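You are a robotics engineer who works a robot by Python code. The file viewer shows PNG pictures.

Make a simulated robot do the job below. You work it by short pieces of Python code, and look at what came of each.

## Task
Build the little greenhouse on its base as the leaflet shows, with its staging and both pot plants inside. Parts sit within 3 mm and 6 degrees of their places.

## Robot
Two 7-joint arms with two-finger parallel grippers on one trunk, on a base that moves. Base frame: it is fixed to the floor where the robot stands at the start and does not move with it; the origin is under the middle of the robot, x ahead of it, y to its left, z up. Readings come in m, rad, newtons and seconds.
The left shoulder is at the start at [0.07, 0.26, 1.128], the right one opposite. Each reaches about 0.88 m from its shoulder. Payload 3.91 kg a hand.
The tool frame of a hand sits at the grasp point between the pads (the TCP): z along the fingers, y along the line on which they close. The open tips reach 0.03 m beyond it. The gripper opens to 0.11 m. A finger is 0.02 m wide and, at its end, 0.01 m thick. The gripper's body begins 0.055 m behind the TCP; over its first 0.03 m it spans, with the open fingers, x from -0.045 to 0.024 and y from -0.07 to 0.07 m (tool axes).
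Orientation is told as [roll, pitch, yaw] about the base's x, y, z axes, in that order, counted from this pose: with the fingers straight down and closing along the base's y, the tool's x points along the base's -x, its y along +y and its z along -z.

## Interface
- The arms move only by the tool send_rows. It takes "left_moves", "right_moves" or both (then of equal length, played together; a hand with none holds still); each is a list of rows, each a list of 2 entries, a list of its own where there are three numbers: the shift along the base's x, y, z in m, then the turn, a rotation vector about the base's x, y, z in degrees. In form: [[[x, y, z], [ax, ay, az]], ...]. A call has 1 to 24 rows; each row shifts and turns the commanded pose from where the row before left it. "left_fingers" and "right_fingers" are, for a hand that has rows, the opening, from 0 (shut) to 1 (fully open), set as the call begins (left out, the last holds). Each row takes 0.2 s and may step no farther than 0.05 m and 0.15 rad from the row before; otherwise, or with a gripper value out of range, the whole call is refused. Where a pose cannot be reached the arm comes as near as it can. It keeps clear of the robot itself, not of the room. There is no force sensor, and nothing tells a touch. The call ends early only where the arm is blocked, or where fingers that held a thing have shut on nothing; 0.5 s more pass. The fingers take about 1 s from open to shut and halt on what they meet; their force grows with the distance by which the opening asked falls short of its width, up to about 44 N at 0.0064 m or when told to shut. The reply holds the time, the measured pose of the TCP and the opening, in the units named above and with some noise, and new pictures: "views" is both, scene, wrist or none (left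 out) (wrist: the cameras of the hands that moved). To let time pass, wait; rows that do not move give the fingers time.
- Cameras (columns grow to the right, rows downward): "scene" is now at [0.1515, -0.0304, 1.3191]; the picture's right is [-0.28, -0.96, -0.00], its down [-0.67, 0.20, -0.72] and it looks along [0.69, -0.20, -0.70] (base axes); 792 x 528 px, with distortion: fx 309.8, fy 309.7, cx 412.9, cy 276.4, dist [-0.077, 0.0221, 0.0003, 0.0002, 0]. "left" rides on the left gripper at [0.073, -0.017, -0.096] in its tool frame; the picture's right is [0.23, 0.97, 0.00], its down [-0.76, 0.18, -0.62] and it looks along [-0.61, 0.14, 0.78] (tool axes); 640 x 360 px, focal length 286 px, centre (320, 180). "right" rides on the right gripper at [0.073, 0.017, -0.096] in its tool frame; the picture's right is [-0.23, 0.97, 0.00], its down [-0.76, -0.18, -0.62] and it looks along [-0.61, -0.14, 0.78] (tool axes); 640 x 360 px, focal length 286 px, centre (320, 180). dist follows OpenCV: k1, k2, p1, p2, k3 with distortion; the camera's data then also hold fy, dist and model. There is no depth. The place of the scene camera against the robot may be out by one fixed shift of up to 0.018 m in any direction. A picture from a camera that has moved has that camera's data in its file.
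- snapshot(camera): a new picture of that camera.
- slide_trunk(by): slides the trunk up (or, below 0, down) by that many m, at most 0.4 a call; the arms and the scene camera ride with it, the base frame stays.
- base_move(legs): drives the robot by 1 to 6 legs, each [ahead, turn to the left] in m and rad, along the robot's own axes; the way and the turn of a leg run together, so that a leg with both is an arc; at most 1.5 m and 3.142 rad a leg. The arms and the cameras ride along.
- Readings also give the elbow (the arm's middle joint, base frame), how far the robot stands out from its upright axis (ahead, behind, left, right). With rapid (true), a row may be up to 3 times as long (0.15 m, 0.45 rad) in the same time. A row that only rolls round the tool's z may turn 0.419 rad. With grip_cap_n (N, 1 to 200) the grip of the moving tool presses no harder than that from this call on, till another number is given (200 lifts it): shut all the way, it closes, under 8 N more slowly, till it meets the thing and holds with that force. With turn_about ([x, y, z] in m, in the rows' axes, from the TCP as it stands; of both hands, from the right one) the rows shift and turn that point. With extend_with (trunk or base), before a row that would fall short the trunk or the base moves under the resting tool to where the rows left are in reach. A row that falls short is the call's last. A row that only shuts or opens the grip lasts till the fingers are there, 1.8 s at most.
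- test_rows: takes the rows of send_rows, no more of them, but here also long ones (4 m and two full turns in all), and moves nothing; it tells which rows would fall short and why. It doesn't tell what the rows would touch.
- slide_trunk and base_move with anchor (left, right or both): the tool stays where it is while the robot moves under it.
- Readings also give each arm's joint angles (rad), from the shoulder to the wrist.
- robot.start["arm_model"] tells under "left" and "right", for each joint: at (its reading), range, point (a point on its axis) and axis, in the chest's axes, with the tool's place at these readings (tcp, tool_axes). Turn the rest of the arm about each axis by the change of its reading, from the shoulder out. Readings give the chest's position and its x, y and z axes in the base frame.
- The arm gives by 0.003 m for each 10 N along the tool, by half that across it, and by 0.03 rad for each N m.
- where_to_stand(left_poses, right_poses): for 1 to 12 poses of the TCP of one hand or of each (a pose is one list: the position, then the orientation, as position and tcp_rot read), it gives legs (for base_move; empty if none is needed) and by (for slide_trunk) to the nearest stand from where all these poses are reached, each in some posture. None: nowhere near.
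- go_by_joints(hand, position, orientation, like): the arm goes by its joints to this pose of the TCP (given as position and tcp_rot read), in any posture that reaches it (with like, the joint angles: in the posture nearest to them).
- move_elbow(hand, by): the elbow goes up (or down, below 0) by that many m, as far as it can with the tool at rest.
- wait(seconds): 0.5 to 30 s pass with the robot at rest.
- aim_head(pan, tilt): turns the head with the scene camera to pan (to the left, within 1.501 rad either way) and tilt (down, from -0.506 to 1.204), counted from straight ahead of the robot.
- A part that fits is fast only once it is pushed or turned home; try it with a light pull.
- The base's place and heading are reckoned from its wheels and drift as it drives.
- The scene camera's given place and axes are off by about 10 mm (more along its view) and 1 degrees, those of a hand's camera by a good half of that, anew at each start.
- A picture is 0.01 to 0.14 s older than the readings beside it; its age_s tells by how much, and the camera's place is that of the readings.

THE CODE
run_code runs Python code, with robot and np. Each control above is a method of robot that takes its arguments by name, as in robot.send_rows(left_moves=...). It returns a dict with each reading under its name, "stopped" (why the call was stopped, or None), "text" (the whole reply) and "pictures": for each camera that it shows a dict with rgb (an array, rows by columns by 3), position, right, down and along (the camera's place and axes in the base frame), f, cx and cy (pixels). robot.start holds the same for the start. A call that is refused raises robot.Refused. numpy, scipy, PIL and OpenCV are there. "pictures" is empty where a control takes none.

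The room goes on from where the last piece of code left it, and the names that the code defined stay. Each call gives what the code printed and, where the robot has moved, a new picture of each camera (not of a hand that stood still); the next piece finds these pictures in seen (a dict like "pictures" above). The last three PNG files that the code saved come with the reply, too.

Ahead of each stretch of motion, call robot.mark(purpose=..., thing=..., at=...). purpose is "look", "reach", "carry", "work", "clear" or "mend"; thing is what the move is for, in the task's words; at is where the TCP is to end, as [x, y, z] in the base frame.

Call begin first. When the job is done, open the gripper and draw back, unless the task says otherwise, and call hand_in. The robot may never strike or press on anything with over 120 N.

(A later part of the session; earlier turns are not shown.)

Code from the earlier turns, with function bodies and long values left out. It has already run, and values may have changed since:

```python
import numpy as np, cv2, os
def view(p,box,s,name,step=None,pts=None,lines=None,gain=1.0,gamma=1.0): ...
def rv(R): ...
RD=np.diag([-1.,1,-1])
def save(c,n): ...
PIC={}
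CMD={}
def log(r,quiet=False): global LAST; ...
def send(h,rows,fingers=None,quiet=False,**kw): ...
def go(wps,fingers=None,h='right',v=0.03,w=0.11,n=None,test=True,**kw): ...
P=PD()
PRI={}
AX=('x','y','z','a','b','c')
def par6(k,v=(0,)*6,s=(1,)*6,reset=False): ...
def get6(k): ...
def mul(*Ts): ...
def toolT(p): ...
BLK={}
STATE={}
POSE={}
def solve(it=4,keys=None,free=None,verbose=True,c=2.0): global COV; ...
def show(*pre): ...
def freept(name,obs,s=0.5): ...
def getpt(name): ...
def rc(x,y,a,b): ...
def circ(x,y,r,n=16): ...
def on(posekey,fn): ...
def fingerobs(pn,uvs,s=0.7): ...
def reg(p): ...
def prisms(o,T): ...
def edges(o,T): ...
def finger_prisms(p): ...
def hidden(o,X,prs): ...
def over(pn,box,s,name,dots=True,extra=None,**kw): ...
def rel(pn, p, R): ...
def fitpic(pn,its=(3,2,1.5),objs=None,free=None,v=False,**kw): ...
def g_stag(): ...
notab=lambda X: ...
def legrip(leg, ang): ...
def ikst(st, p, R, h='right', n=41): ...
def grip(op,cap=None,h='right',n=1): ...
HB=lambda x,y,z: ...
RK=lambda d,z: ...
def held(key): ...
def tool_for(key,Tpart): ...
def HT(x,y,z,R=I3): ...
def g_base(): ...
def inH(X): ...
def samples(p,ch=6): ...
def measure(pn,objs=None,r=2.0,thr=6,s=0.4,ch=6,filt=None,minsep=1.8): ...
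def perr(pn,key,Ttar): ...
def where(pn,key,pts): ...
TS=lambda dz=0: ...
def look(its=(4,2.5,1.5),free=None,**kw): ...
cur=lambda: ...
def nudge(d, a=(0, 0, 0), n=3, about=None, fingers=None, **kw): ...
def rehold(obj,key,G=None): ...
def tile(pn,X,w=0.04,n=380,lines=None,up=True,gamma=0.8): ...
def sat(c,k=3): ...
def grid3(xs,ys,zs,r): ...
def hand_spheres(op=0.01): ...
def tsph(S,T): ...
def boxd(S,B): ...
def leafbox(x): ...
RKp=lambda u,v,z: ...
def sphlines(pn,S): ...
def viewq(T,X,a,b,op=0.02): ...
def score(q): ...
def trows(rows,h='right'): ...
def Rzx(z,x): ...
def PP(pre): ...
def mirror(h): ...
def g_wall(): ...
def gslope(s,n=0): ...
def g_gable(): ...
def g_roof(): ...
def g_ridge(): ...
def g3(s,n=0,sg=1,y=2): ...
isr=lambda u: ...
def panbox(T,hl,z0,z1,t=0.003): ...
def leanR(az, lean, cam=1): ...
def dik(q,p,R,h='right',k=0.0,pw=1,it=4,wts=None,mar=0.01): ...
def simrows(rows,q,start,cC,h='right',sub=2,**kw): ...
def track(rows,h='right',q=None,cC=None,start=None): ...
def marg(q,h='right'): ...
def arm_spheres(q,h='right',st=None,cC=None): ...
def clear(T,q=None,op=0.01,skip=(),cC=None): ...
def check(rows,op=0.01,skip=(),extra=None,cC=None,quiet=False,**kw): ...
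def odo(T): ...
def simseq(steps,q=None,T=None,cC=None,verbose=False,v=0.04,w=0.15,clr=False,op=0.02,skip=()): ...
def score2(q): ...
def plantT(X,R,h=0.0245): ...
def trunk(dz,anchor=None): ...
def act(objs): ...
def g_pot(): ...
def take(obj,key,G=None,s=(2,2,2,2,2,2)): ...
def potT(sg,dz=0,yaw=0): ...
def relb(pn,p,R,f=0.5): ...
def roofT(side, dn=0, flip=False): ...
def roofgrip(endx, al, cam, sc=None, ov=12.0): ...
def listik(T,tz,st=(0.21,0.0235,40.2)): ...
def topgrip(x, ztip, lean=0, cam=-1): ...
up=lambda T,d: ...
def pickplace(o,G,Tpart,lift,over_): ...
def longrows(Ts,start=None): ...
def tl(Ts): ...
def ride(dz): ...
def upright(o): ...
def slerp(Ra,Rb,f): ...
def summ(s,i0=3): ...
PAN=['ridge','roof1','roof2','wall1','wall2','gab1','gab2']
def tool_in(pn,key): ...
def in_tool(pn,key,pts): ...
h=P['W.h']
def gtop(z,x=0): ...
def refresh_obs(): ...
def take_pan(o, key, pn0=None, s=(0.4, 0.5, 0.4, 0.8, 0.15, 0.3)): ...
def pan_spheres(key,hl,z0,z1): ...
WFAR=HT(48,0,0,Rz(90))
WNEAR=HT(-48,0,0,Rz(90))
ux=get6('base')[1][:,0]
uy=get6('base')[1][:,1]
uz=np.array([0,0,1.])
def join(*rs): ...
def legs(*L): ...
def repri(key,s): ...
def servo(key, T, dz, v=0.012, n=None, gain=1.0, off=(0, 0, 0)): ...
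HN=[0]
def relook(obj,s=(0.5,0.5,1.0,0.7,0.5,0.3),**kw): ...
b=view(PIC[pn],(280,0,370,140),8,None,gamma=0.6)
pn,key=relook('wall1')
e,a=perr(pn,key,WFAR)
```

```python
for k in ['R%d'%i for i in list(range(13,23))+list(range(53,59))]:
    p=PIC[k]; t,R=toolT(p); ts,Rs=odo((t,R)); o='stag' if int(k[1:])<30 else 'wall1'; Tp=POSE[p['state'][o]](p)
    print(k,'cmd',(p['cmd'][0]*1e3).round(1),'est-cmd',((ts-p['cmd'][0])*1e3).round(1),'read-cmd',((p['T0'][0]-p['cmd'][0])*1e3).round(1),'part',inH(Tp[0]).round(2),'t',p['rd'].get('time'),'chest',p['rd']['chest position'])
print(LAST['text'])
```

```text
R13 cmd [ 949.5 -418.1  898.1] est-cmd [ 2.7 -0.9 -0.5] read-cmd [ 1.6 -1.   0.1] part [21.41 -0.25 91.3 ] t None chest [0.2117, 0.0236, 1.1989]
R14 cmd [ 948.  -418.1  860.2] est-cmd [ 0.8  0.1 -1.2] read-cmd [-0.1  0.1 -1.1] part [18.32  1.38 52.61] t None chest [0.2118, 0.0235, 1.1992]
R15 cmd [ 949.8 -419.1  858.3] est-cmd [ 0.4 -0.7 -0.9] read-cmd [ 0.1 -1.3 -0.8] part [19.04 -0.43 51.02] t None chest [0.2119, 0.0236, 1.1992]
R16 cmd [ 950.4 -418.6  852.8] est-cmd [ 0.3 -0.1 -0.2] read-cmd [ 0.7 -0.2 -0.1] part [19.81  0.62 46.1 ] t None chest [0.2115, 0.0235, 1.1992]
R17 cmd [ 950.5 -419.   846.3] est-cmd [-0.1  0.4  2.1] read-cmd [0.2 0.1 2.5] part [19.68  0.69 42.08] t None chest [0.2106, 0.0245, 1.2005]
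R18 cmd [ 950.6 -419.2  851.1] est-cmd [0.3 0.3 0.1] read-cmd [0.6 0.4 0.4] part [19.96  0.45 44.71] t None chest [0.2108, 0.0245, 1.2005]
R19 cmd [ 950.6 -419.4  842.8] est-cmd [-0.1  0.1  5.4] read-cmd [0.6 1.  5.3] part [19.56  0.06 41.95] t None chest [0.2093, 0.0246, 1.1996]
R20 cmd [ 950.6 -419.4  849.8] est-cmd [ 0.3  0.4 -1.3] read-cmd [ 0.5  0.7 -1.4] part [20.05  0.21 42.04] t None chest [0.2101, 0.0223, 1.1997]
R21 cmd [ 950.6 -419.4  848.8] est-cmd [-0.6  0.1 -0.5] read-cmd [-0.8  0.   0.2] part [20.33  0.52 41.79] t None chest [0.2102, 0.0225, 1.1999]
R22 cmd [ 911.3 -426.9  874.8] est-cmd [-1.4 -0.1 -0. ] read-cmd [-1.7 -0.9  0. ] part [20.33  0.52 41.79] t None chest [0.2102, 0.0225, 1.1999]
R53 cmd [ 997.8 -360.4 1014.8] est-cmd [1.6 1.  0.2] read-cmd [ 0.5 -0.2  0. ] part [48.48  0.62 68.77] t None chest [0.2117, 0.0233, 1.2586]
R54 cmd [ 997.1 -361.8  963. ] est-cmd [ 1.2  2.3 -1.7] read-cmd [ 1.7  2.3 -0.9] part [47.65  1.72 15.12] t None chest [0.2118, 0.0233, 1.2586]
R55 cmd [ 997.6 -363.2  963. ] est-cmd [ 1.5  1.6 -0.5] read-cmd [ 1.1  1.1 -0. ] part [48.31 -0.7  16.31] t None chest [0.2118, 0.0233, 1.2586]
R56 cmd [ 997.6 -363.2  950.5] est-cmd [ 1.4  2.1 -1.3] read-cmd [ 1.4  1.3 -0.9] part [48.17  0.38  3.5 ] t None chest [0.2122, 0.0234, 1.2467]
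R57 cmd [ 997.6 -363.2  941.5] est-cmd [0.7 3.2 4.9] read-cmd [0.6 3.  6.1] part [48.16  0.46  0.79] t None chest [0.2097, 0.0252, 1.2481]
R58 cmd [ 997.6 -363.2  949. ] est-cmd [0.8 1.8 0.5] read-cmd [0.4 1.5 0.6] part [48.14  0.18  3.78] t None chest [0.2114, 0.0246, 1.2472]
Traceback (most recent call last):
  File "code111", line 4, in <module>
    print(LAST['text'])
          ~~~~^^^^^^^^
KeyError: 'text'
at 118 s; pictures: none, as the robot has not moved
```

```python
def relfit(k,o,s=(2,2,2,2,2,2),ref=('base',),r=(2,1.5,1.5)):
    # pose of o against ref in picture k alone (temporary)
    p=PIC[k]; old=p['state'][o]; sv={a:P['pic%s.%s'%(k,a)] for a in AX}; keep={q:b for q,b in BLK.items() if q[0]==k}; ms=dict(p.get('meas',{}))
    par6('tmp',s=s,reset=True); T0=POSE[old](p); POSE['tmp']=lambda p_:mul(T0,get6('tmp')); p['state'][o]='tmp'
    for r_ in r:
        c=measure(k,list(ref)+[o],r=r_); solve(2,keys=lambda q:q[0]==k and q[1]=='edge' and q[2] in list(ref)+[o],free=lambda u:u.startswith(('pic'+k+'.','tmp.')),verbose=False)
    T=POSE['tmp'](p); p['state'][o]=old; p['meas']=ms
    for a in AX: P['pic%s.%s'%(k,a)]=sv[a]
    for q in [q for q in BLK if q[0]==k]: del BLK[q]
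    BLK.update(keep); return T,c
Ts=POSE['stag2'](None); Rb=get6('base')[1]
for i in list(range(16,23))+list(range(30,38))+list(range(41,48))+list(range(53,59)):
    T,c=relfit('R%d'%i,'stag'); print(i,inH(T[0]).round(2),(np.degrees(rv(T[1]@Ts[1].T))@Rb).round(2),c)
```

```text
16 [19.97  0.63 45.93] [-0.13 -0.04 -0.02] {'base': (134, 181), 'stag': (239, 286)}
17 [19.74  0.68 41.98] [-0.11 -0.38 -0.12] {'base': (134, 185), 'stag': (235, 285)}
18 [20.02  0.42 44.6 ] [-0.05  0.04  0.06] {'base': (134, 182), 'stag': (239, 286)}
19 [19.6   0.05 41.87] [ 0.06 -0.62  0.01] {'base': (133, 185), 'stag': (235, 285)}
20 [20.1   0.18 41.93] [0.   0.03 0.01] {'base': (132, 186), 'stag': (238, 285)}
21 [20.37  0.44 41.58] [ 0.11 -0.25 -0.12] {'base': (147, 167), 'stag': (243, 291)}
22 [20.48  0.59 41.69] [0.04 0.01 0.08] {'base': (180, 198), 'stag': (175, 205)}
30 [20.26  0.26 42.32] [-0.62  0.17 -0.12] {'base': (78, 104), 'stag': (89, 128)}
31 [20.13  0.51 42.52] [0.   0.45 0.19] {'base': (78, 113), 'stag': (84, 130)}
32 [19.94  0.29 42.22] [ 0.03 -0.06 -0.09] {'base': (86, 117), 'stag': (88, 114)}
33 [20.07  0.47 42.15] [-0.16  0.23 -0.03] {'base': (89, 118), 'stag': (90, 113)}
34 [20.25 -0.11 42.2 ] [ 0.72  0.13 -0.01] {'base': (87, 114), 'stag': (79, 114)}
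35 [20.18  0.27 41.25] [-0.17 -1.9  -0.01] {'base': (90, 118), 'stag': (67, 97)}
36 [20.11  0.17 41.26] [-0.88 -2.03  0.04] {'base': (85, 117), 'stag': (65, 96)}
37 [19.99  0.02 41.99] [0.4  0.08 0.13] {'base': (99, 118), 'stag': (133, 157)}
41 [20.13  0.2  42.07] [-0.26  0.08  0.2 ] {'base': (95, 115), 'stag': (41, 69)}
42 [20.46  0.13 41.54] [-0.35  0.05  0.01] {'base': (102, 115), 'stag': (40, 66)}
43 [20.27 -0.09 41.68] [-0.47 -0.19 -0.21] {'base': (108, 122), 'stag': (46, 69)}
44 [20.02 -0.22 42.48] [-0.35 -0.15  0.02] {'base': (107, 119), 'stag': (44, 73)}
45 [20.18  0.19 42.55] [ 0.02 -0.95 -0.8 ] {'base': (108, 130), 'stag': (27, 68)}
46 [20.77 -0.13 41.99] [-0.48  0.75 -0.4 ] {'base': (112, 126), 'stag': (46, 65)}
47 [19.98 -0.17 42.36] [-0.27  0.1  -0.04] {'base': (105, 121), 'stag': (60, 94)}
53 [20.01 -0.51 43.33] [-0.33 -0.31  0.04] {'base': (61, 67), 'stag': (69, 69)}
54 [20.28 -0.31 43.03] [-0.39  0.17  0.07] {'base': (53, 68), 'stag': (45, 45)}
55 [20.17 -0.2  43.  ] [-0.47  0.18  0.07] {'base': (54, 70), 'stag': (45, 45)}
56 [19.56 -0.12 42.22] [-0.22  0.06  0.  ] {'base': (65, 69), 'stag': (45, 45)}
57 [19.77  0.1  42.03] [-0.12  0.03 -0.04] {'base': (64, 69), 'stag': (46, 46)}
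58 [19.63 -0.36 42.57] [-0.33  0.08 -0.02] {'base': (63, 69), 'stag': (45, 46)}
at 118 s; pictures: none, as the robot has not moved
```

```python
ride(0.011)
pn=look(); e,a=perr(pn,key,WFAR); print(where(pn,key,[(-36,0,-10),(36,0,-10)]))
```

```text
t 118.9 R [ 0.9964 -0.3615  0.9613] [ -0.17  -0.17 100.73] op 0.0029 q [-0.92  1.96 -0.04  0.99 -0.76  0.7   0.44] chest [0.2108, 0.0229, 1.2574]
R59 {'base': (52, 61), 'stag': (45, 45), 'wall1': (104, 247), 'red': (26, 30), 'purple': (17, 27)} {'base': 0.18, 'stag': 0.4, 'wall1': 0.1, 'red': 0.6, 'purple': 0.12}
   tool [ 0.9992 -0.3585  0.9597] est-cmd [-0.52  2.27  0.82] [-0.16  0.14 -0.14]
  part err mm [-1.22  0.22 15.14] deg [ 0.12 -0.18  0.16]
[[ 46.91 -35.76   5.06]
 [ 46.71  36.24   5.21]]
at 119 s; pictures: scene, right, left
```

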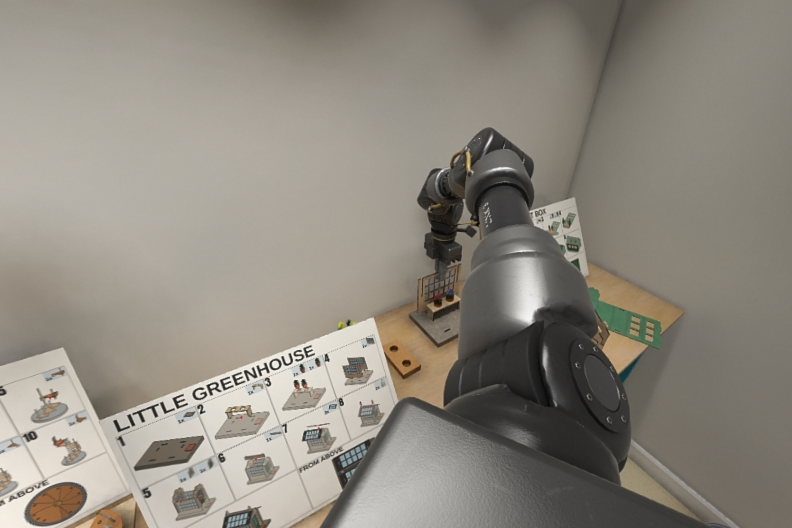

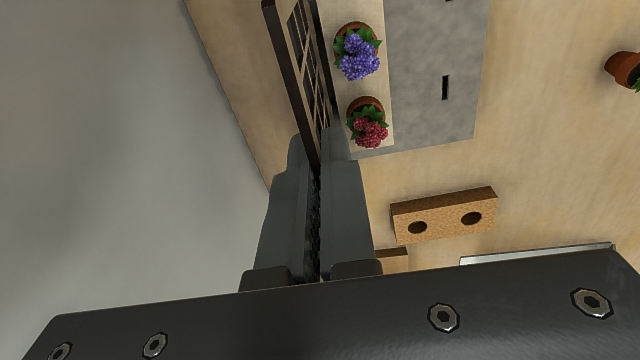

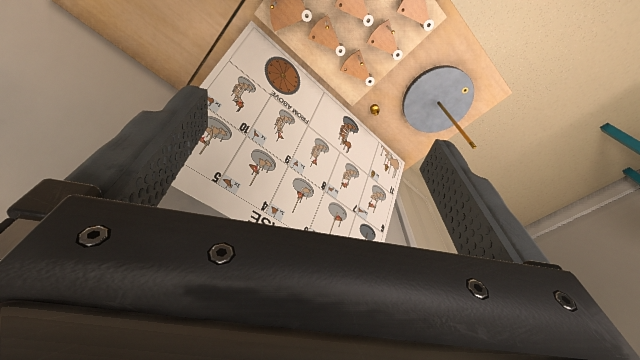

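```python
nudge((0.9,-0.2,-1),n=2)
pn=look(); e,a=perr(pn,key,WFAR)
if abs(e[0])<0.75 and abs(e[1])<1.0:
    ride(-(e[2]-3.0)*1e-3)
    pn=look(); e,a=perr(pn,key,WFAR)
```

```text
t 119.8 R [ 0.9995 -0.3622  0.9602] [ -0.11  -0.17 100.73] op 0.0029 q [-0.93  1.96 -0.03  0.98 -0.75  0.7   0.44] chest [0.2119, 0.0237, 1.2566]
   meas-cmd mm [1.  0.9 1. ] deg [-0.15  0.1  -0.23]
R60 {'base': (56, 71), 'stag': (44, 44), 'wall1': (103, 247), 'red': (28, 30), 'purple': (15, 27)} {'base': 0.16, 'stag': 0.51, 'wall1': 0.13, 'red': 0.52, 'purple': 0.13}
   tool [ 1.0014 -0.3594  0.9585] est-cmd [0.79 1.43 0.55] [-0.13  0.15 -0.1 ]
  part err mm [ 0.8  -0.99 13.87] deg [ 0.14 -0.17  0.2 ]
at 120 s; pictures: scene
```

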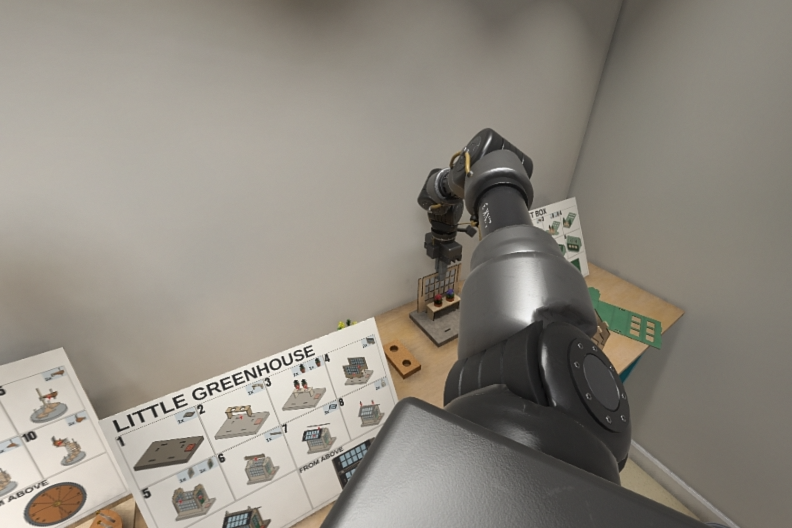

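```python
nudge((-0.2,0.1,-11),n=4)
pn,key=relook('wall1',s=(0.3,0.5,0.3,0.7,0.3,0.3)); e,a=perr(pn,key,WFAR)
```

```text
t 120.9 R [ 0.9981 -0.3629  0.9497] [ -0.29  -0.46 100.73] op 0.0029 q [-0.97  1.96 -0.01  0.98 -0.72  0.7   0.45] chest [0.2115, 0.0241, 1.2566]
   meas-cmd mm [-0.4  0.5  1.1] deg [ 0.07  0.03 -0.25]
R61 {'base': (56, 69), 'stag': (46, 46), 'wall1': (100, 246), 'red': (26, 30), 'purple': (16, 27)} {'base': 0.24, 'stag': 0.54, 'wall1': 0.09, 'red': 0.44, 'purple': 0.19}
   tool [ 1.0005 -0.3587  0.9478] est-cmd [0.06 2.1  0.87] [ 0.08  0.1  -0.07]
  slip [-0.0, 0.09, -0.0, 0.05, 0.01, -0.01]
  part err mm [0.12 0.33 3.18] deg [ 0.33 -0.22  0.22]
at 121 s; pictures: scene, right
```

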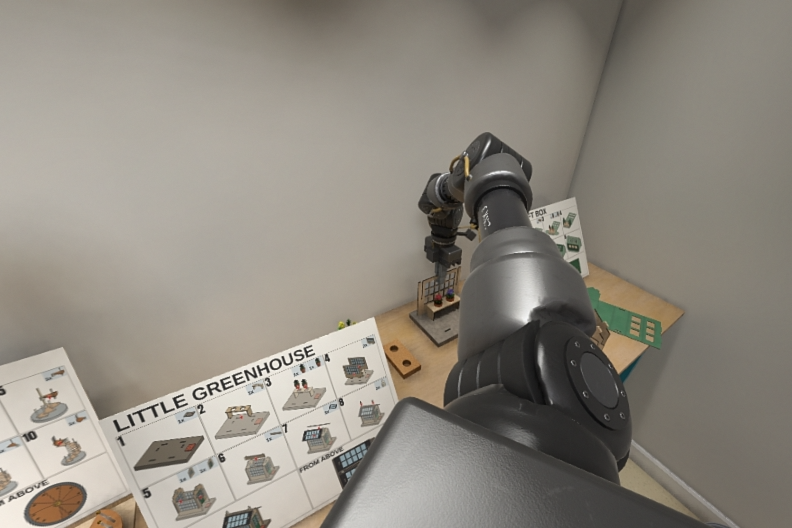

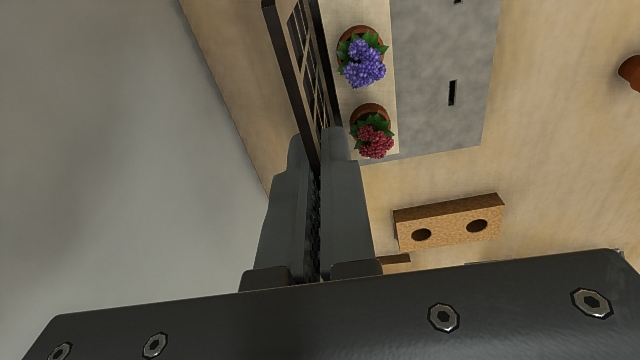

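```python
nudge((0,0,-10),n=4)
pn,key=relook('wall1',s=(0.3,0.5,1,0.7,0.3,0.3)); e,a=perr(pn,key,WFAR); print(CMD['right'][0])
```

```text
t 122.0 R [ 0.9983 -0.3607  0.9486] [ -0.17   0.11 100.78] op 0.0029 q [-1.01  1.96  0.    0.96 -0.7   0.7   0.47] chest [0.2086, 0.026, 1.2584]
   meas-cmd mm [-0.   2.8 10.4] deg [-0.39 -0.02 -0.18]
R62 {'base': (55, 69), 'stag': (45, 45), 'wall1': (99, 245), 'red': (27, 30), 'purple': (17, 27)} {'base': 0.17, 'stag': 0.49, 'wall1': 0.1, 'red': 0.51, 'purple': 0.19}
   tool [ 1.0005 -0.3576  0.9454] est-cmd [0.08 3.16 8.48] [-0.35  0.01 -0.11]
  slip [-0.06, 0.15, 0.06, 0.07, 0.03, -0.01]
  part err mm [0.21 0.35 0.86] deg [-0.13 -0.16  0.17]
[ 0.9984 -0.3632  0.938 ]
at 122 s; pictures: scene
```

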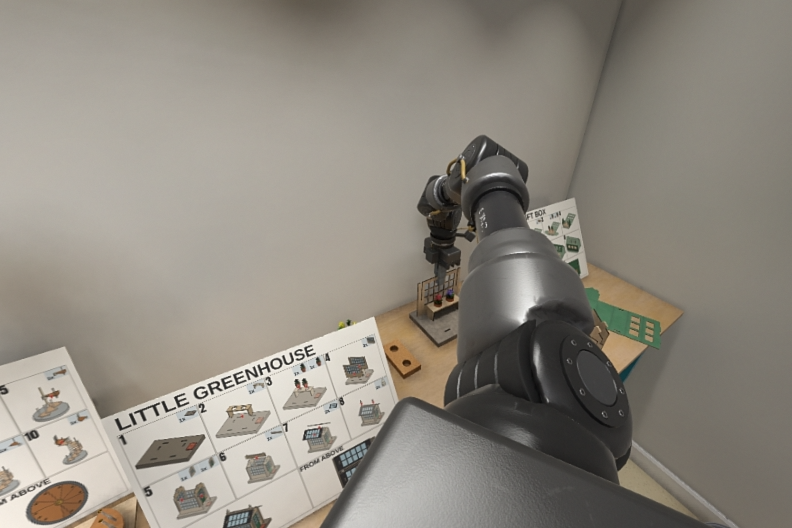

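```python
def ease(dz):
    f=np.array([0.3,0.3,0.2,0.12,0.08]); return send('right',[[[0,0,dz*1e-3*x],[0,0,0]] for x in f])
ease(9.5)
pn,key=relook('wall1',s=(0.3,0.5,1,0.7,0.3,0.3)); e,a=perr(pn,key,WFAR); print(CMD['right'][0])
```

```text
t 123.1 R [ 0.9998 -0.3616  0.9478] [ -0.17  -0.46 100.84] op 0.0029 q [-0.98  1.96 -0.01  0.97 -0.72  0.7   0.46] chest [0.2115, 0.0243, 1.2575]
   meas-cmd mm [1.  1.3 0.6] deg [ 0.1   0.12 -0.16]
R63 {'base': (55, 69), 'stag': (46, 46), 'wall1': (99, 245), 'red': (27, 30), 'purple': (14, 27)} {'base': 0.19, 'stag': 0.43, 'wall1': 0.07, 'red': 0.53, 'purple': 0.11}
   tool [ 1.001  -0.3588  0.946 ] est-cmd [ 0.54  1.95 -0.4 ] [ 0.17  0.22 -0.1 ]
  slip [-0.05, -0.05, 0.05, -0.03, 0.02, -0.01]
  part err mm [0.24 0.25 1.53] deg [ 0.4  -0.08  0.16]
[ 0.9984 -0.3632  0.9475]
at 123 s; pictures: scene
```

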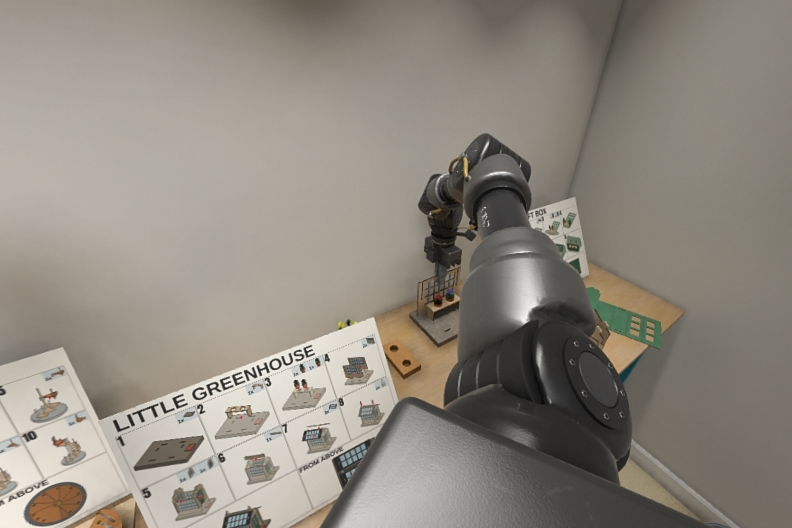

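```python
nudge((0,0,1.0),n=2)
pn,key=relook('wall1',s=(0.3,0.5,1,0.7,0.3,0.3)); e,a=perr(pn,key,WFAR); print(CMD['right'][0])
```

```text
t 123.7 R [ 0.9992 -0.3619  0.9491] [ -0.11  -0.46 100.84] op 0.0029 q [-0.98  1.96 -0.01  0.97 -0.72  0.71  0.46] chest [0.2115, 0.0243, 1.2575]
   meas-cmd mm [0.8 1.5 0.6] deg [ 0.1   0.18 -0.19]
R64 {'base': (51, 69), 'stag': (46, 46), 'wall1': (97, 244), 'red': (28, 31), 'purple': (16, 27)} {'base': 0.25, 'stag': 0.45, 'wall1': 0.09, 'red': 0.52, 'purple': 0.16}
   tool [ 1.0012 -0.3587  0.9468] est-cmd [ 0.73  2.04 -0.58] [ 0.13  0.21 -0.11]
  slip [-0.0, 0.01, -0.12, 0.01, 0.02, 0.03]
  part err mm [0.43 0.2  2.23] deg [ 0.34 -0.07  0.19]
[ 0.9984 -0.3632  0.9485]
at 124 s; pictures: scene
```

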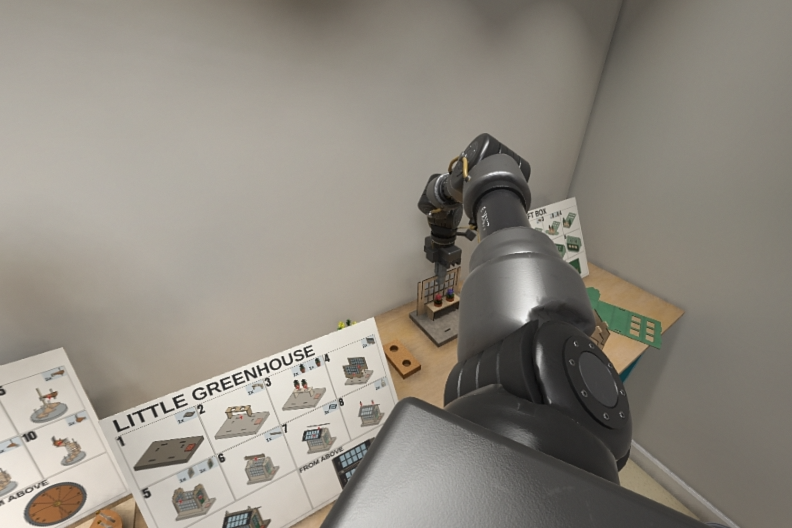

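```python
nudge((0,0,-4.0),n=3)
pn,key=relook('wall1',s=(0.3,0.5,0.5,0.7,0.3,0.3)); e,a=perr(pn,key,WFAR)
robot.mark(purpose='clear',thing='first side wall',at=(CMD['right'][0]+[0,0,0.05]).tolist())
grip(0.026)
def placed(o,T,s=(0.5,0.5,0.5,2,0.3,0.5)):
    k=o+'P'; par6(k,s=s,reset=True); POSE[k]=lambda p:mul(T,get6(k)); STATE[o]=k; return k
placed('wall1',WFAR)
pn=look(its=(5,3,2,1.5),free=['wall1P']); perr(pn,'wall1P',WFAR); over(pn,(230,0,430,280),4,'a.png',gamma=0.6)
```

```text
t 124.4 R [ 0.9986 -0.3607  0.9488] [ -0.17  -0.34 100.84] op 0.0029 q [-0.99  1.96 -0.    0.97 -0.71  0.71  0.46] chest [0.2115, 0.0239, 1.2573]
   meas-cmd mm [0.9 2.  4.1] deg [ 0.05  0.09 -0.16]
R65 {'base': (53, 70), 'stag': (46, 46), 'wall1': (97, 244), 'red': (28, 31), 'purple': (16, 27)} {'base': 0.13, 'stag': 0.47, 'wall1': 0.09, 'red': 0.56, 'purple': 0.15}
   tool [ 1.001  -0.3585  0.9461] est-cmd [0.57 2.23 2.72] [ 0.03  0.12 -0.07]
  slip [-0.01, 0.01, -0.02, 0.0, 0.01, 0.0]
  part err mm [0.45 0.15 1.51] deg [ 0.21 -0.13  0.23]
t 125.5 R [ 0.9992 -0.3621  0.946 ] [ -0.17  -0.34 100.73] op 0.026 q [-1.    1.96 -0.    0.97 -0.71  0.7   0.46] chest [0.2107, 0.025, 1.2573]
   meas-cmd mm [0.3 1.1 1.3] deg [-0.01  0.12 -0.24]
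R66 {'base': (65, 73), 'stag': (45, 45), 'wall1': (198, 483), 'red': (17, 17), 'purple': (19, 27)} {'base': 0.23, 'stag': 0.46, 'wall1': 0.11, 'red': 0.49, 'purple': 0.22}
   tool [ 1.0014 -0.3599  0.9434] est-cmd [ 0.93  0.87 -0.04] [-0.01  0.33 -0.16]
  part err mm [0.16 0.42 0.07] deg [-0.18  0.33  0.09]
at 126 s; pictures: scene, right, a.png
```

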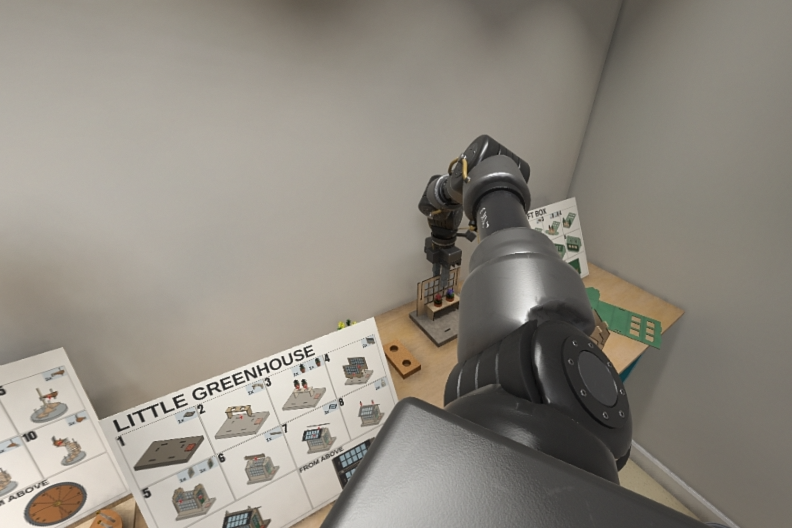

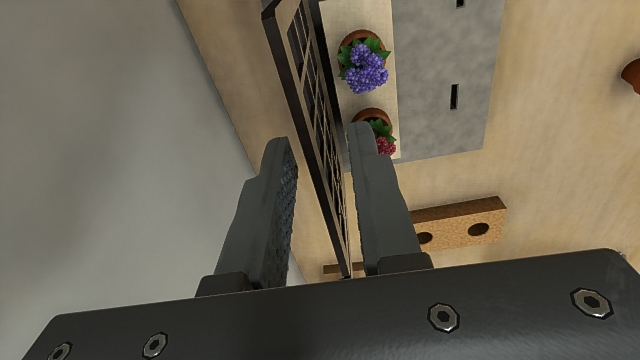

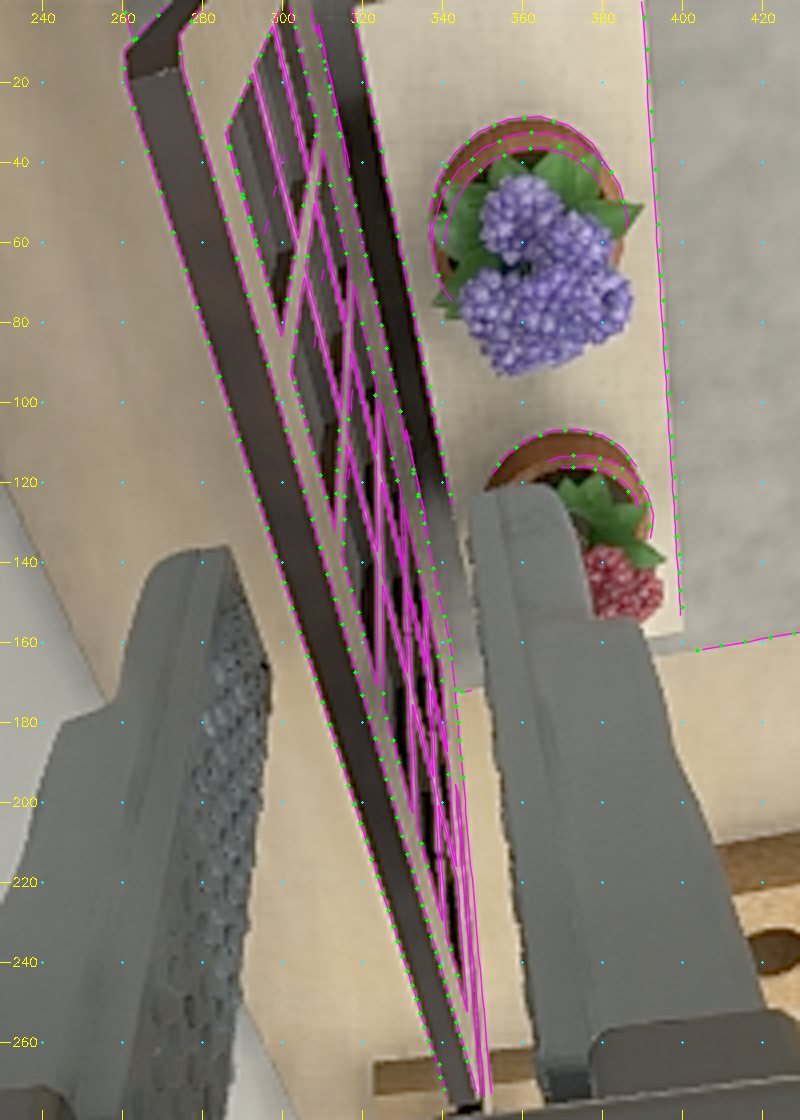

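```python
refresh_obs(); pn=cur(); t0,R0_=toolT(PIC[pn])
TW2=mul(get6('wall2R'),(np.array([0,0,h+3.5])*1e-3,RD))
def back(T,d): return (T[0]-T[1][:,2]*d,T[1])
w1=rel(pn,t0+[0,0,0.045],R0_); w2=rel(pn,t0+[-0.05,-0.03,0.07],slerp(R0_,TW2[1],0.12)); w3=rel(pn,TW2[0]+[0.04,0.03,0.07],slerp(R0_,TW2[1],0.9)); w4=rel(pn,*back(TW2,0.055)); w5=rel(pn,*back(TW2,0.038))
r1=legs(([w1],0.013)); rows=legs(([w1],0.013),([w2,w3,w4],0.035),([w5],0.01)); check(rows,0.02); assert trows(rows)
go([w1],v=0.013)
robot.mark(purpose='reach',thing='second side wall',at=rel(pn,*TW2)[0].tolist())
send('right',legs(([w2,w3,w4],0.035),([w5],0.01)),0.02)
pn=look(its=(4,2.5,1.5)); tool_in(pn,'wall2R')
```

```text
rows 20 {'wall': (14, 2), 'wall2': (14, 19), 'gab1': (10, 19), 'gab2': (37, 19), 'red': (21, 0), 'purple': (21, 0), 'wall1': (2, 0)} ok True marg 0.17 end q [ 0.97  2.26 -1.77  1.62 -0.87  0.28  1.53]
t 127.0 R [ 0.9977 -0.3625  0.9904] [ -0.17  -0.34 100.73] op 0.026 q [-0.82  1.98 -0.1   0.99 -0.82  0.72  0.4 ] chest [0.2108, 0.0251, 1.2572]
   meas-cmd mm [-0.4  0.9  1.1] deg [-0.05  0.1  -0.24]
t 130.5 R [ 0.6864 -0.5704  0.9825] [-3.21  0.11 10.54] op 0.02 q [ 0.96  2.26 -1.77  1.63 -0.86  0.28  1.54] chest [0.2109, 0.0249, 1.2573]
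   meas-cmd mm [-0.8  2.1  0.7] deg [ 0.03  0.11 -0.36]
R67 {'base': (70, 70), 'ridge': (43, 55), 'roof1': (189, 291), 'roof2': (116, 272), 'wall2': (122, 301), 'gab1': (89, 136), 'gab2': (83, 128)} {'base': 0.2, 'ridge': 0.67, 'roof1': 0.97, 'roof2': 0.31, 'wall2': 0.18, 'gab1': 0.37, 'gab2': 0.58}
   tool [ 0.6892 -0.5706  0.981 ] est-cmd [ 0.21 -0.23  0.28] [ 0.17  0.24 -0.31]
  tool in wall2R [ -0.92  -0.96 166.56] [-0.12  0.27 -0.13]
at 131 s; pictures: scene, right
```

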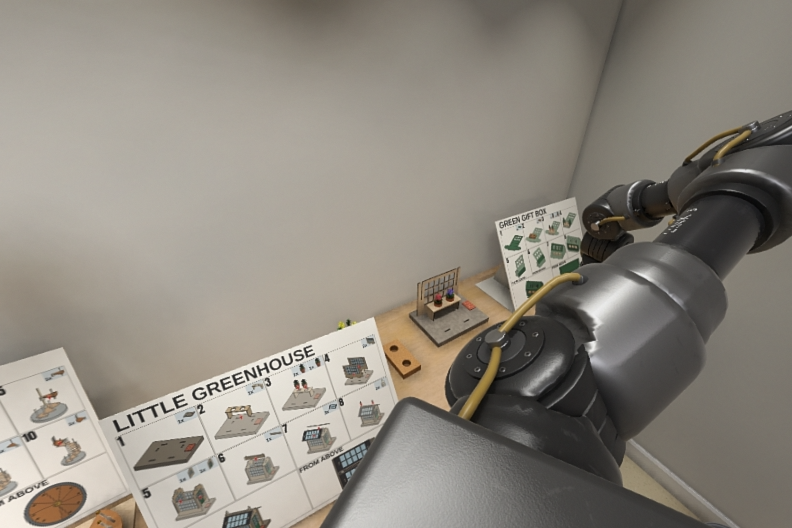

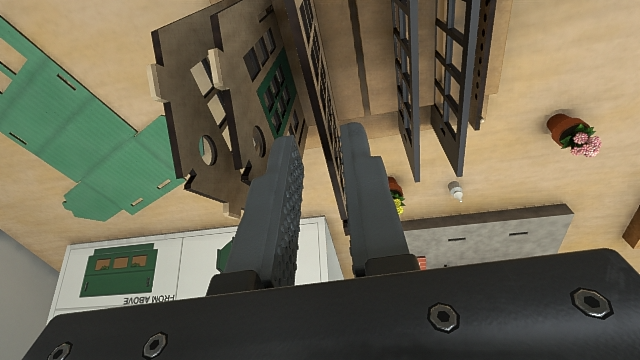

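```python
go([rel(pn,*TW2)],v=0.01,test=False)
pn0=look(its=(4,2.5,1.5),objs=['wall2','gab1','gab2','roof2']); tool_in(pn0,'wall2R')
grip(0.0)
take_pan('wall2','w2H',pn0)
pn=look(its=(3,2,1.5),objs=PAN,free=['w2H.']); print([round(float(P['w2H.'+a]),2) for a in AX]); print(in_tool(pn,'w2H',[(0,0,h),(-36,0,0),(36,0,0)]))
t0,R0_=toolT(PIC[pn]); Tt=tool_for('w2H',WNEAR)
a1=rel(pn,*back((t0,R0_),0.035)); a2=rel(pn,back((t0,R0_),0.10)[0]+ux*0.025,R0_); a3=rel(pn,t0+uz*0.11+ux*0.10+uy*0.055,slerp(R0_,Tt[1],0.15)); a4=rel(pn,Tt[0]+uz*0.10-ux*0.012-uy*0.02,slerp(R0_,Tt[1],0.95)); a5=rel(pn,Tt[0]+uz*0.06,Tt[1]); a6=rel(pn,Tt[0]+uz*0.021,Tt[1])
rows=legs(([a1],0.014),([a2,a3,a4,a5],0.035),([a6],0.013)); check(rows,0.004,extra=pan_spheres('w2H',78,-13,125)); print(trows(rows))
```

```text
t 132.0 R [ 0.6865 -0.5718  0.9442] [-3.21  0.11 10.54] op 0.02 q [ 1.03  2.21 -1.88  1.6  -0.8   0.24  1.54] chest [0.2108, 0.0249, 1.2572]
   meas-cmd mm [-1.5  2.1  0.8] deg [-0.13  0.38 -0.47]
R68 {'roof2': (186, 344), 'wall2': (174, 402), 'gab1': (104, 129), 'gab2': (104, 179)} {'roof2': 0.42, 'wall2': 0.11, 'gab1': 0.24, 'gab2': 0.27}
   tool [ 0.6903 -0.5705  0.9431] est-cmd [0.25 0.67 0.65] [-0.03  0.32 -0.32]
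  tool in wall2R [  0.21   0.87 128.7 ] [-0.18  0.12 -0.01]
t 132.8 R [ 0.6871 -0.5724  0.944 ] [-3.21  0.11 10.54] op 0.0031 q [ 1.03  2.21 -1.88  1.59 -0.8   0.24  1.54] chest [0.2108, 0.025, 1.2572]
   meas-cmd mm [-0.9  1.1  0.8] deg [-0.13  0.3  -0.51]
R69 {'ridge': (37, 83), 'roof1': (228, 372), 'roof2': (200, 350), 'wall2': (102, 239), 'gab1': (107, 151), 'gab2': (102, 189)} {'ridge': 0.31, 'roof1': 0.94, 'roof2': 0.48, 'wall2': 0.24, 'gab1': 0.38, 'gab2': 0.56}
   tool [ 0.6901 -0.5714  0.9427] est-cmd [ 0.03 -0.31  0.23] [-0.05  0.47 -0.44]
[0.2, 0.07, 0.38, 0.01, 0.09, 0.1]
[[ -0.2    0.06   3.53]
 [ 35.73   0.01 128.34]
 [-36.27   0.13 128.3 ]]
rows 24 {'table': (6, 0), 'base': (6, 23), 'stag': (47, 23), 'roof1': (41, 8), 'roof2': (23, 8), 'gab1': (10, 0), 'gab2': (41, 0)} ok True marg 0.28 end q [-0.01  1.87 -0.68  1.43 -0.91  0.39  0.4 ]
True
at 133 s; pictures: scene, right
```

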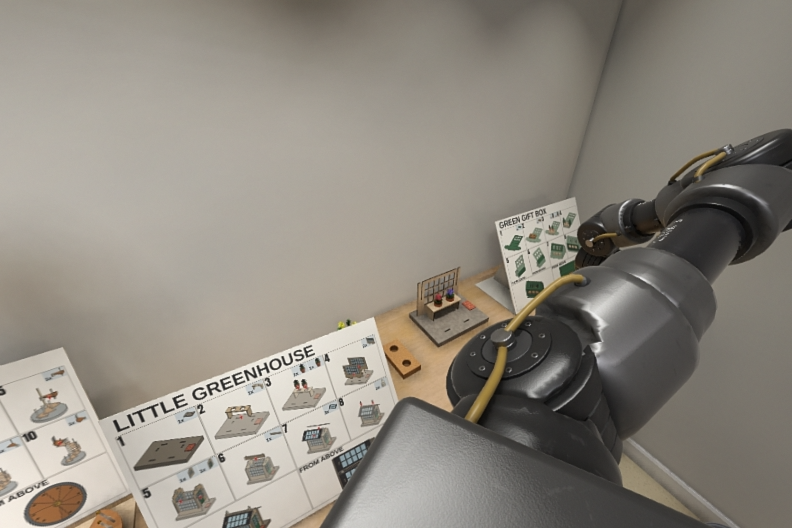

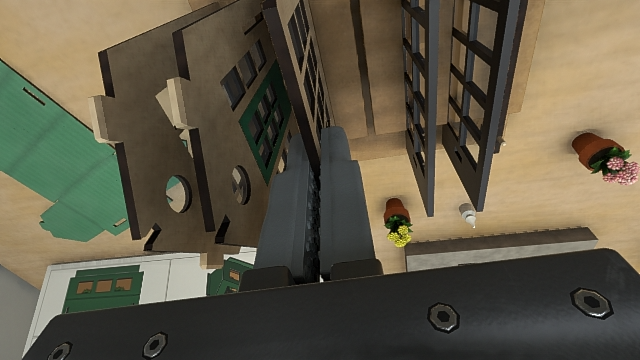

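```python
robot.mark(purpose='carry',thing='second side wall',at=rel(pn,*Tt)[0].tolist())
send('right',rows)
pn,key=relook('wall2',s=(0.3,0.5,0.3,0.5,0.1,0.3),its=(5,3,2,1.5)); e,a=perr(pn,key,WNEAR); print(where(pn,key,[(-36,0,-10),(36,0,-10)]))
over(pn,(130,0,450,280),3.5,'a.png',gamma=0.7)
a=over(pn,(280,0,370,140),8,None,gamma=0.8); b=view(PIC[pn],(280,0,370,140),8,None,gamma=0.8); save(np.hstack([a,b]),'b.png')
```

```text
t 137.9 R [ 0.9044 -0.3781  0.9684] [  0.06  -0.52 100.73] op 0.0031 q [-0.    1.86 -0.68  1.44 -0.92  0.39  0.4 ] chest [0.2109, 0.0249, 1.2572]
   meas-cmd mm [-0.2  1.7  0.6] deg [ 0.08  0.11 -0.34]
R70 {'base': (67, 72), 'stag': (31, 101), 'wall1': (576, 619), 'wall2': (103, 239), 'red': (25, 32), 'purple': (27, 31)} {'base': 0.21, 'stag': 0.34, 'wall1': 0.14, 'wall2': 0.1, 'red': 0.73, 'purple': 0.28}
   tool [ 0.9076 -0.3748  0.9665] est-cmd [ 1.09  1.89 -0.17] [ 0.01  0.32 -0.33]
  slip [-0.07, 0.04, -0.01, 0.03, 0.01, -0.01]
  part err mm [ 0.79  3.15 20.6 ] deg [0.55 0.3  0.07]
[[-47.22 -32.75  10.26]
 [-47.31  39.24  10.95]]
at 138 s; pictures: scene, right, a.png, b.png
```

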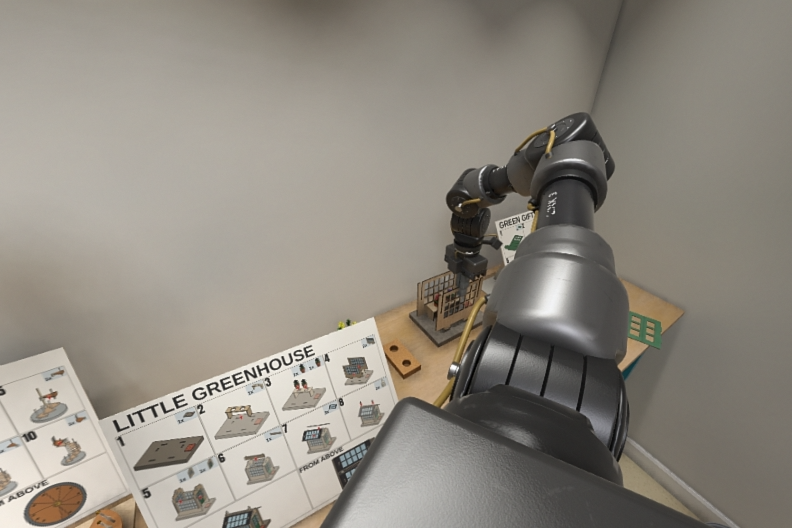

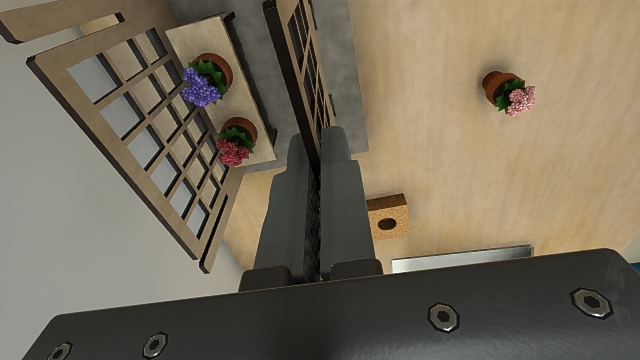

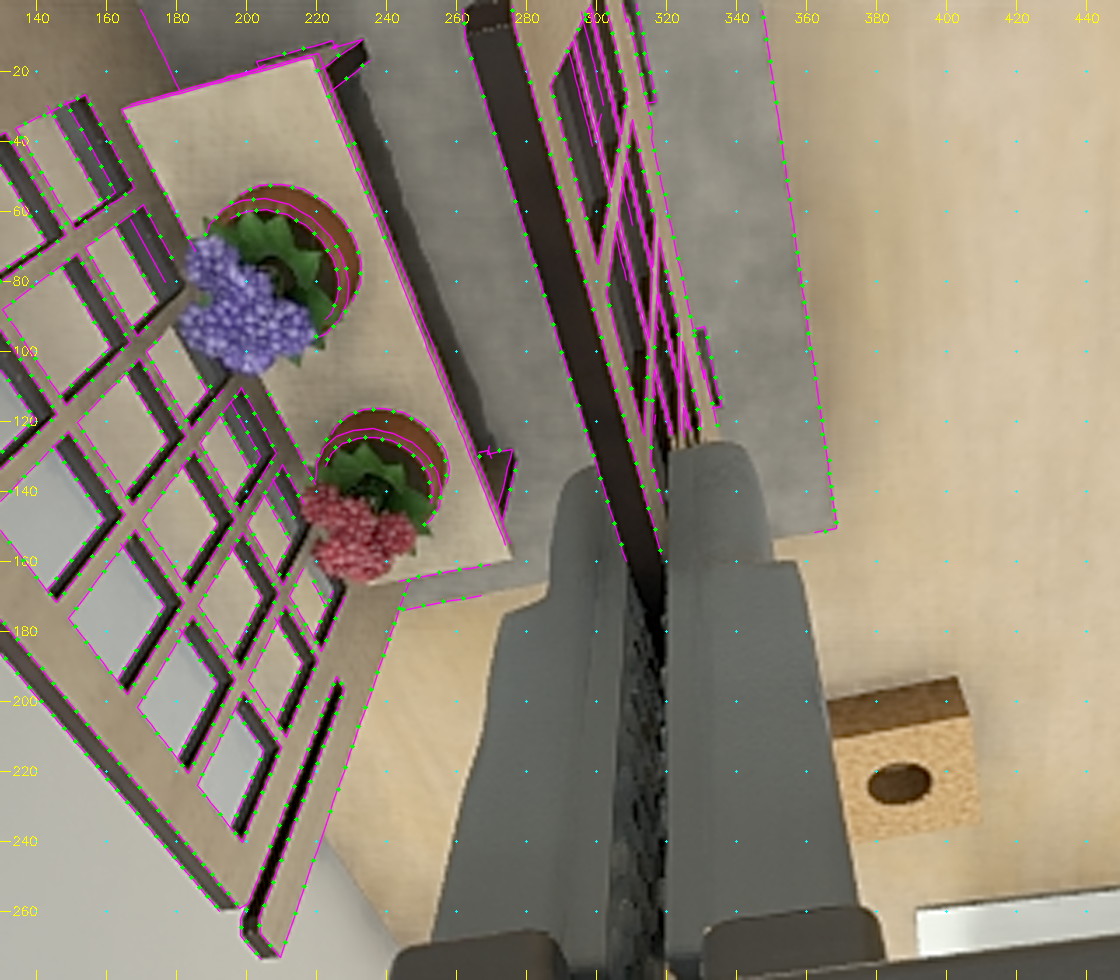

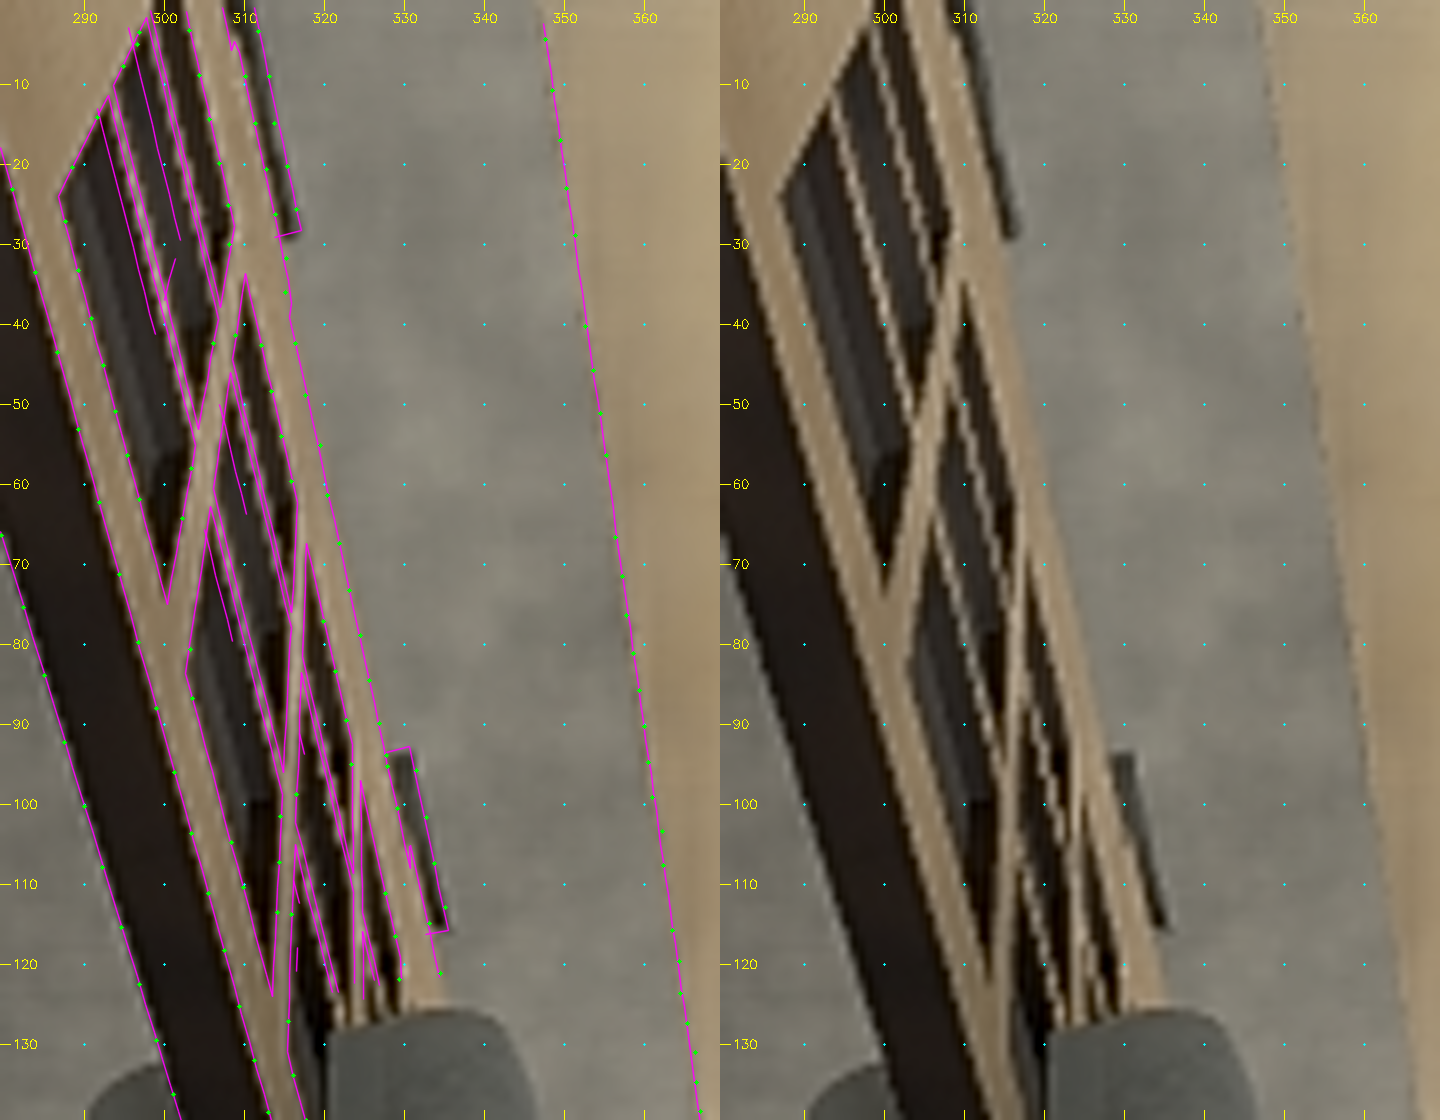

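```python
def servo(key,T,dz,v=0.012,n=None,gain=1.0,axis=None):
    # move so that the held part comes to T raised by dz (mm) along axis; lateral error corrected with gain
    pn=cur(); ax=get6('base')[1][:,2] if axis is None else axis; t,R=POSE[key](PIC[pn]); e=t-T[0]; e=e-ax*(e@ax)
    Tt=tool_for(key,(T[0]+ax*dz*1e-3+(1-gain)*e,slerp(R,T[1],gain))); return go([rel(pn,*Tt)],v=v,n=n,test=False)
servo(key,WNEAR,14.5,n=3,gain=0.85)
pn=look(); e,a=perr(pn,key,WNEAR); print(where(pn,key,[(-36,0,-10),(36,0,-10)]))
```

```text
t 139.0 R [ 0.9046 -0.3792  0.9618] [ -0.17   0.11 100.67] op 0.0031 q [-0.    1.86 -0.68  1.44 -0.92  0.36  0.41] chest [0.2108, 0.025, 1.2572]
   meas-cmd mm [0.5 2.1 0.2] deg [-0.15  0.14 -0.3 ]
R71 {'base': (57, 70), 'stag': (37, 100), 'wall1': (587, 636), 'wall2': (93, 239), 'red': (25, 33), 'purple': (28, 31)} {'base': 0.26, 'stag': 0.38, 'wall1': 0.13, 'wall2': 0.09, 'red': 0.82, 'purple': 0.25}
   tool [ 0.9069 -0.3767  0.9608] est-cmd [1.26 1.78 0.21] [-0.27  0.34 -0.28]
  part err mm [ 0.09 -0.28 14.88] deg [-0.19  0.13  0.07]
[[-47.89 -36.31   5.  ]
 [-47.97  35.69   4.76]]
at 139 s; pictures: scene, right
```

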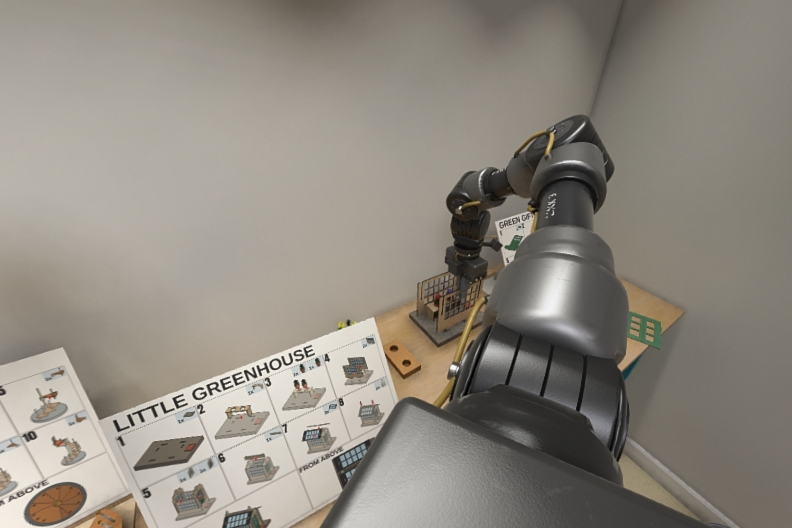

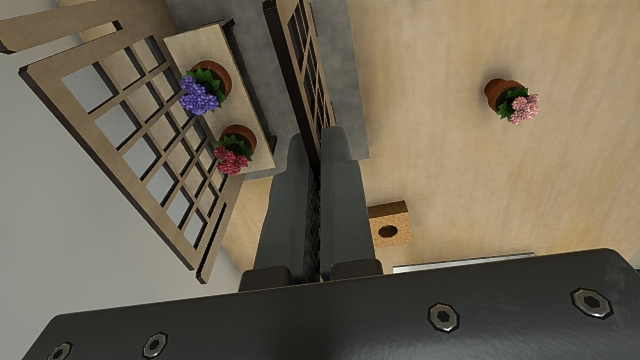

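```python
nudge((0,0,-12),n=4)
pn,key=relook('wall2',s=(0.3,0.5,0.5,0.7,0.3,0.3)); e,a=perr(pn,key,WNEAR)
if e[2]<4.2:
    robot.mark(purpose='work',thing='second side wall',at=(CMD['right'][0]-[0,0,e[2]*1e-3]).tolist())
    nudge((0,0,-e[2]-6),n=4)
    pn,key=relook('wall2',s=(0.3,0.5,0.5,0.7,0.3,0.3)); e,a=perr(pn,key,WNEAR)
```

```text
t 140.0 R [ 0.9036 -0.3807  0.9502] [ -0.46   0.17 100.84] op 0.0031 q [-0.    1.83 -0.7   1.43 -0.9   0.35  0.41] chest [0.2107, 0.0252, 1.2573]
   meas-cmd mm [-0.   1.1  0.7] deg [-0.06 -0.18 -0.27]
R72 {'base': (58, 67), 'stag': (69, 102), 'wall1': (617, 681), 'wall2': (97, 237), 'red': (27, 32), 'purple': (28, 31)} {'base': 0.27, 'stag': 0.35, 'wall1': 0.14, 'wall2': 0.08, 'red': 0.69, 'purple': 0.31}
   tool [ 0.9061 -0.3768  0.9483] est-cmd [ 0.45  1.75 -0.24] [-0.1   0.11 -0.25]
  slip [-0.04, -0.2, 0.18, -0.1, 0.0, -0.02]
  part err mm [0.05 0.08 2.62] deg [-0.07 -0.23  0.07]
t 141.0 R [ 0.9036 -0.3797  0.9486] [ -0.52   0.29 100.78] op 0.0031 q [-0.01  1.83 -0.69  1.43 -0.9   0.34  0.4 ] chest [0.2096, 0.0241, 1.2583]
   meas-cmd mm [-0.1  1.1  8. ] deg [-0.17 -0.29 -0.29]
R73 {'base': (49, 66), 'stag': (68, 102), 'wall1': (622, 683), 'wall2': (97, 236), 'red': (31, 33), 'purple': (30, 31)} {'base': 0.23, 'stag': 0.34, 'wall1': 0.14, 'wall2': 0.07, 'red': 0.68, 'purple': 0.31}
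   tool [ 0.9058 -0.3766  0.9465] est-cmd [0.15 1.93 6.58] [-0.19 -0.01 -0.26]
  slip [-0.03, -0.04, 0.11, -0.04, 0.0, 0.05]
  part err mm [0.07 0.03 0.93] deg [-0.18 -0.37  0.11]
at 141 s; pictures: scene, right
```

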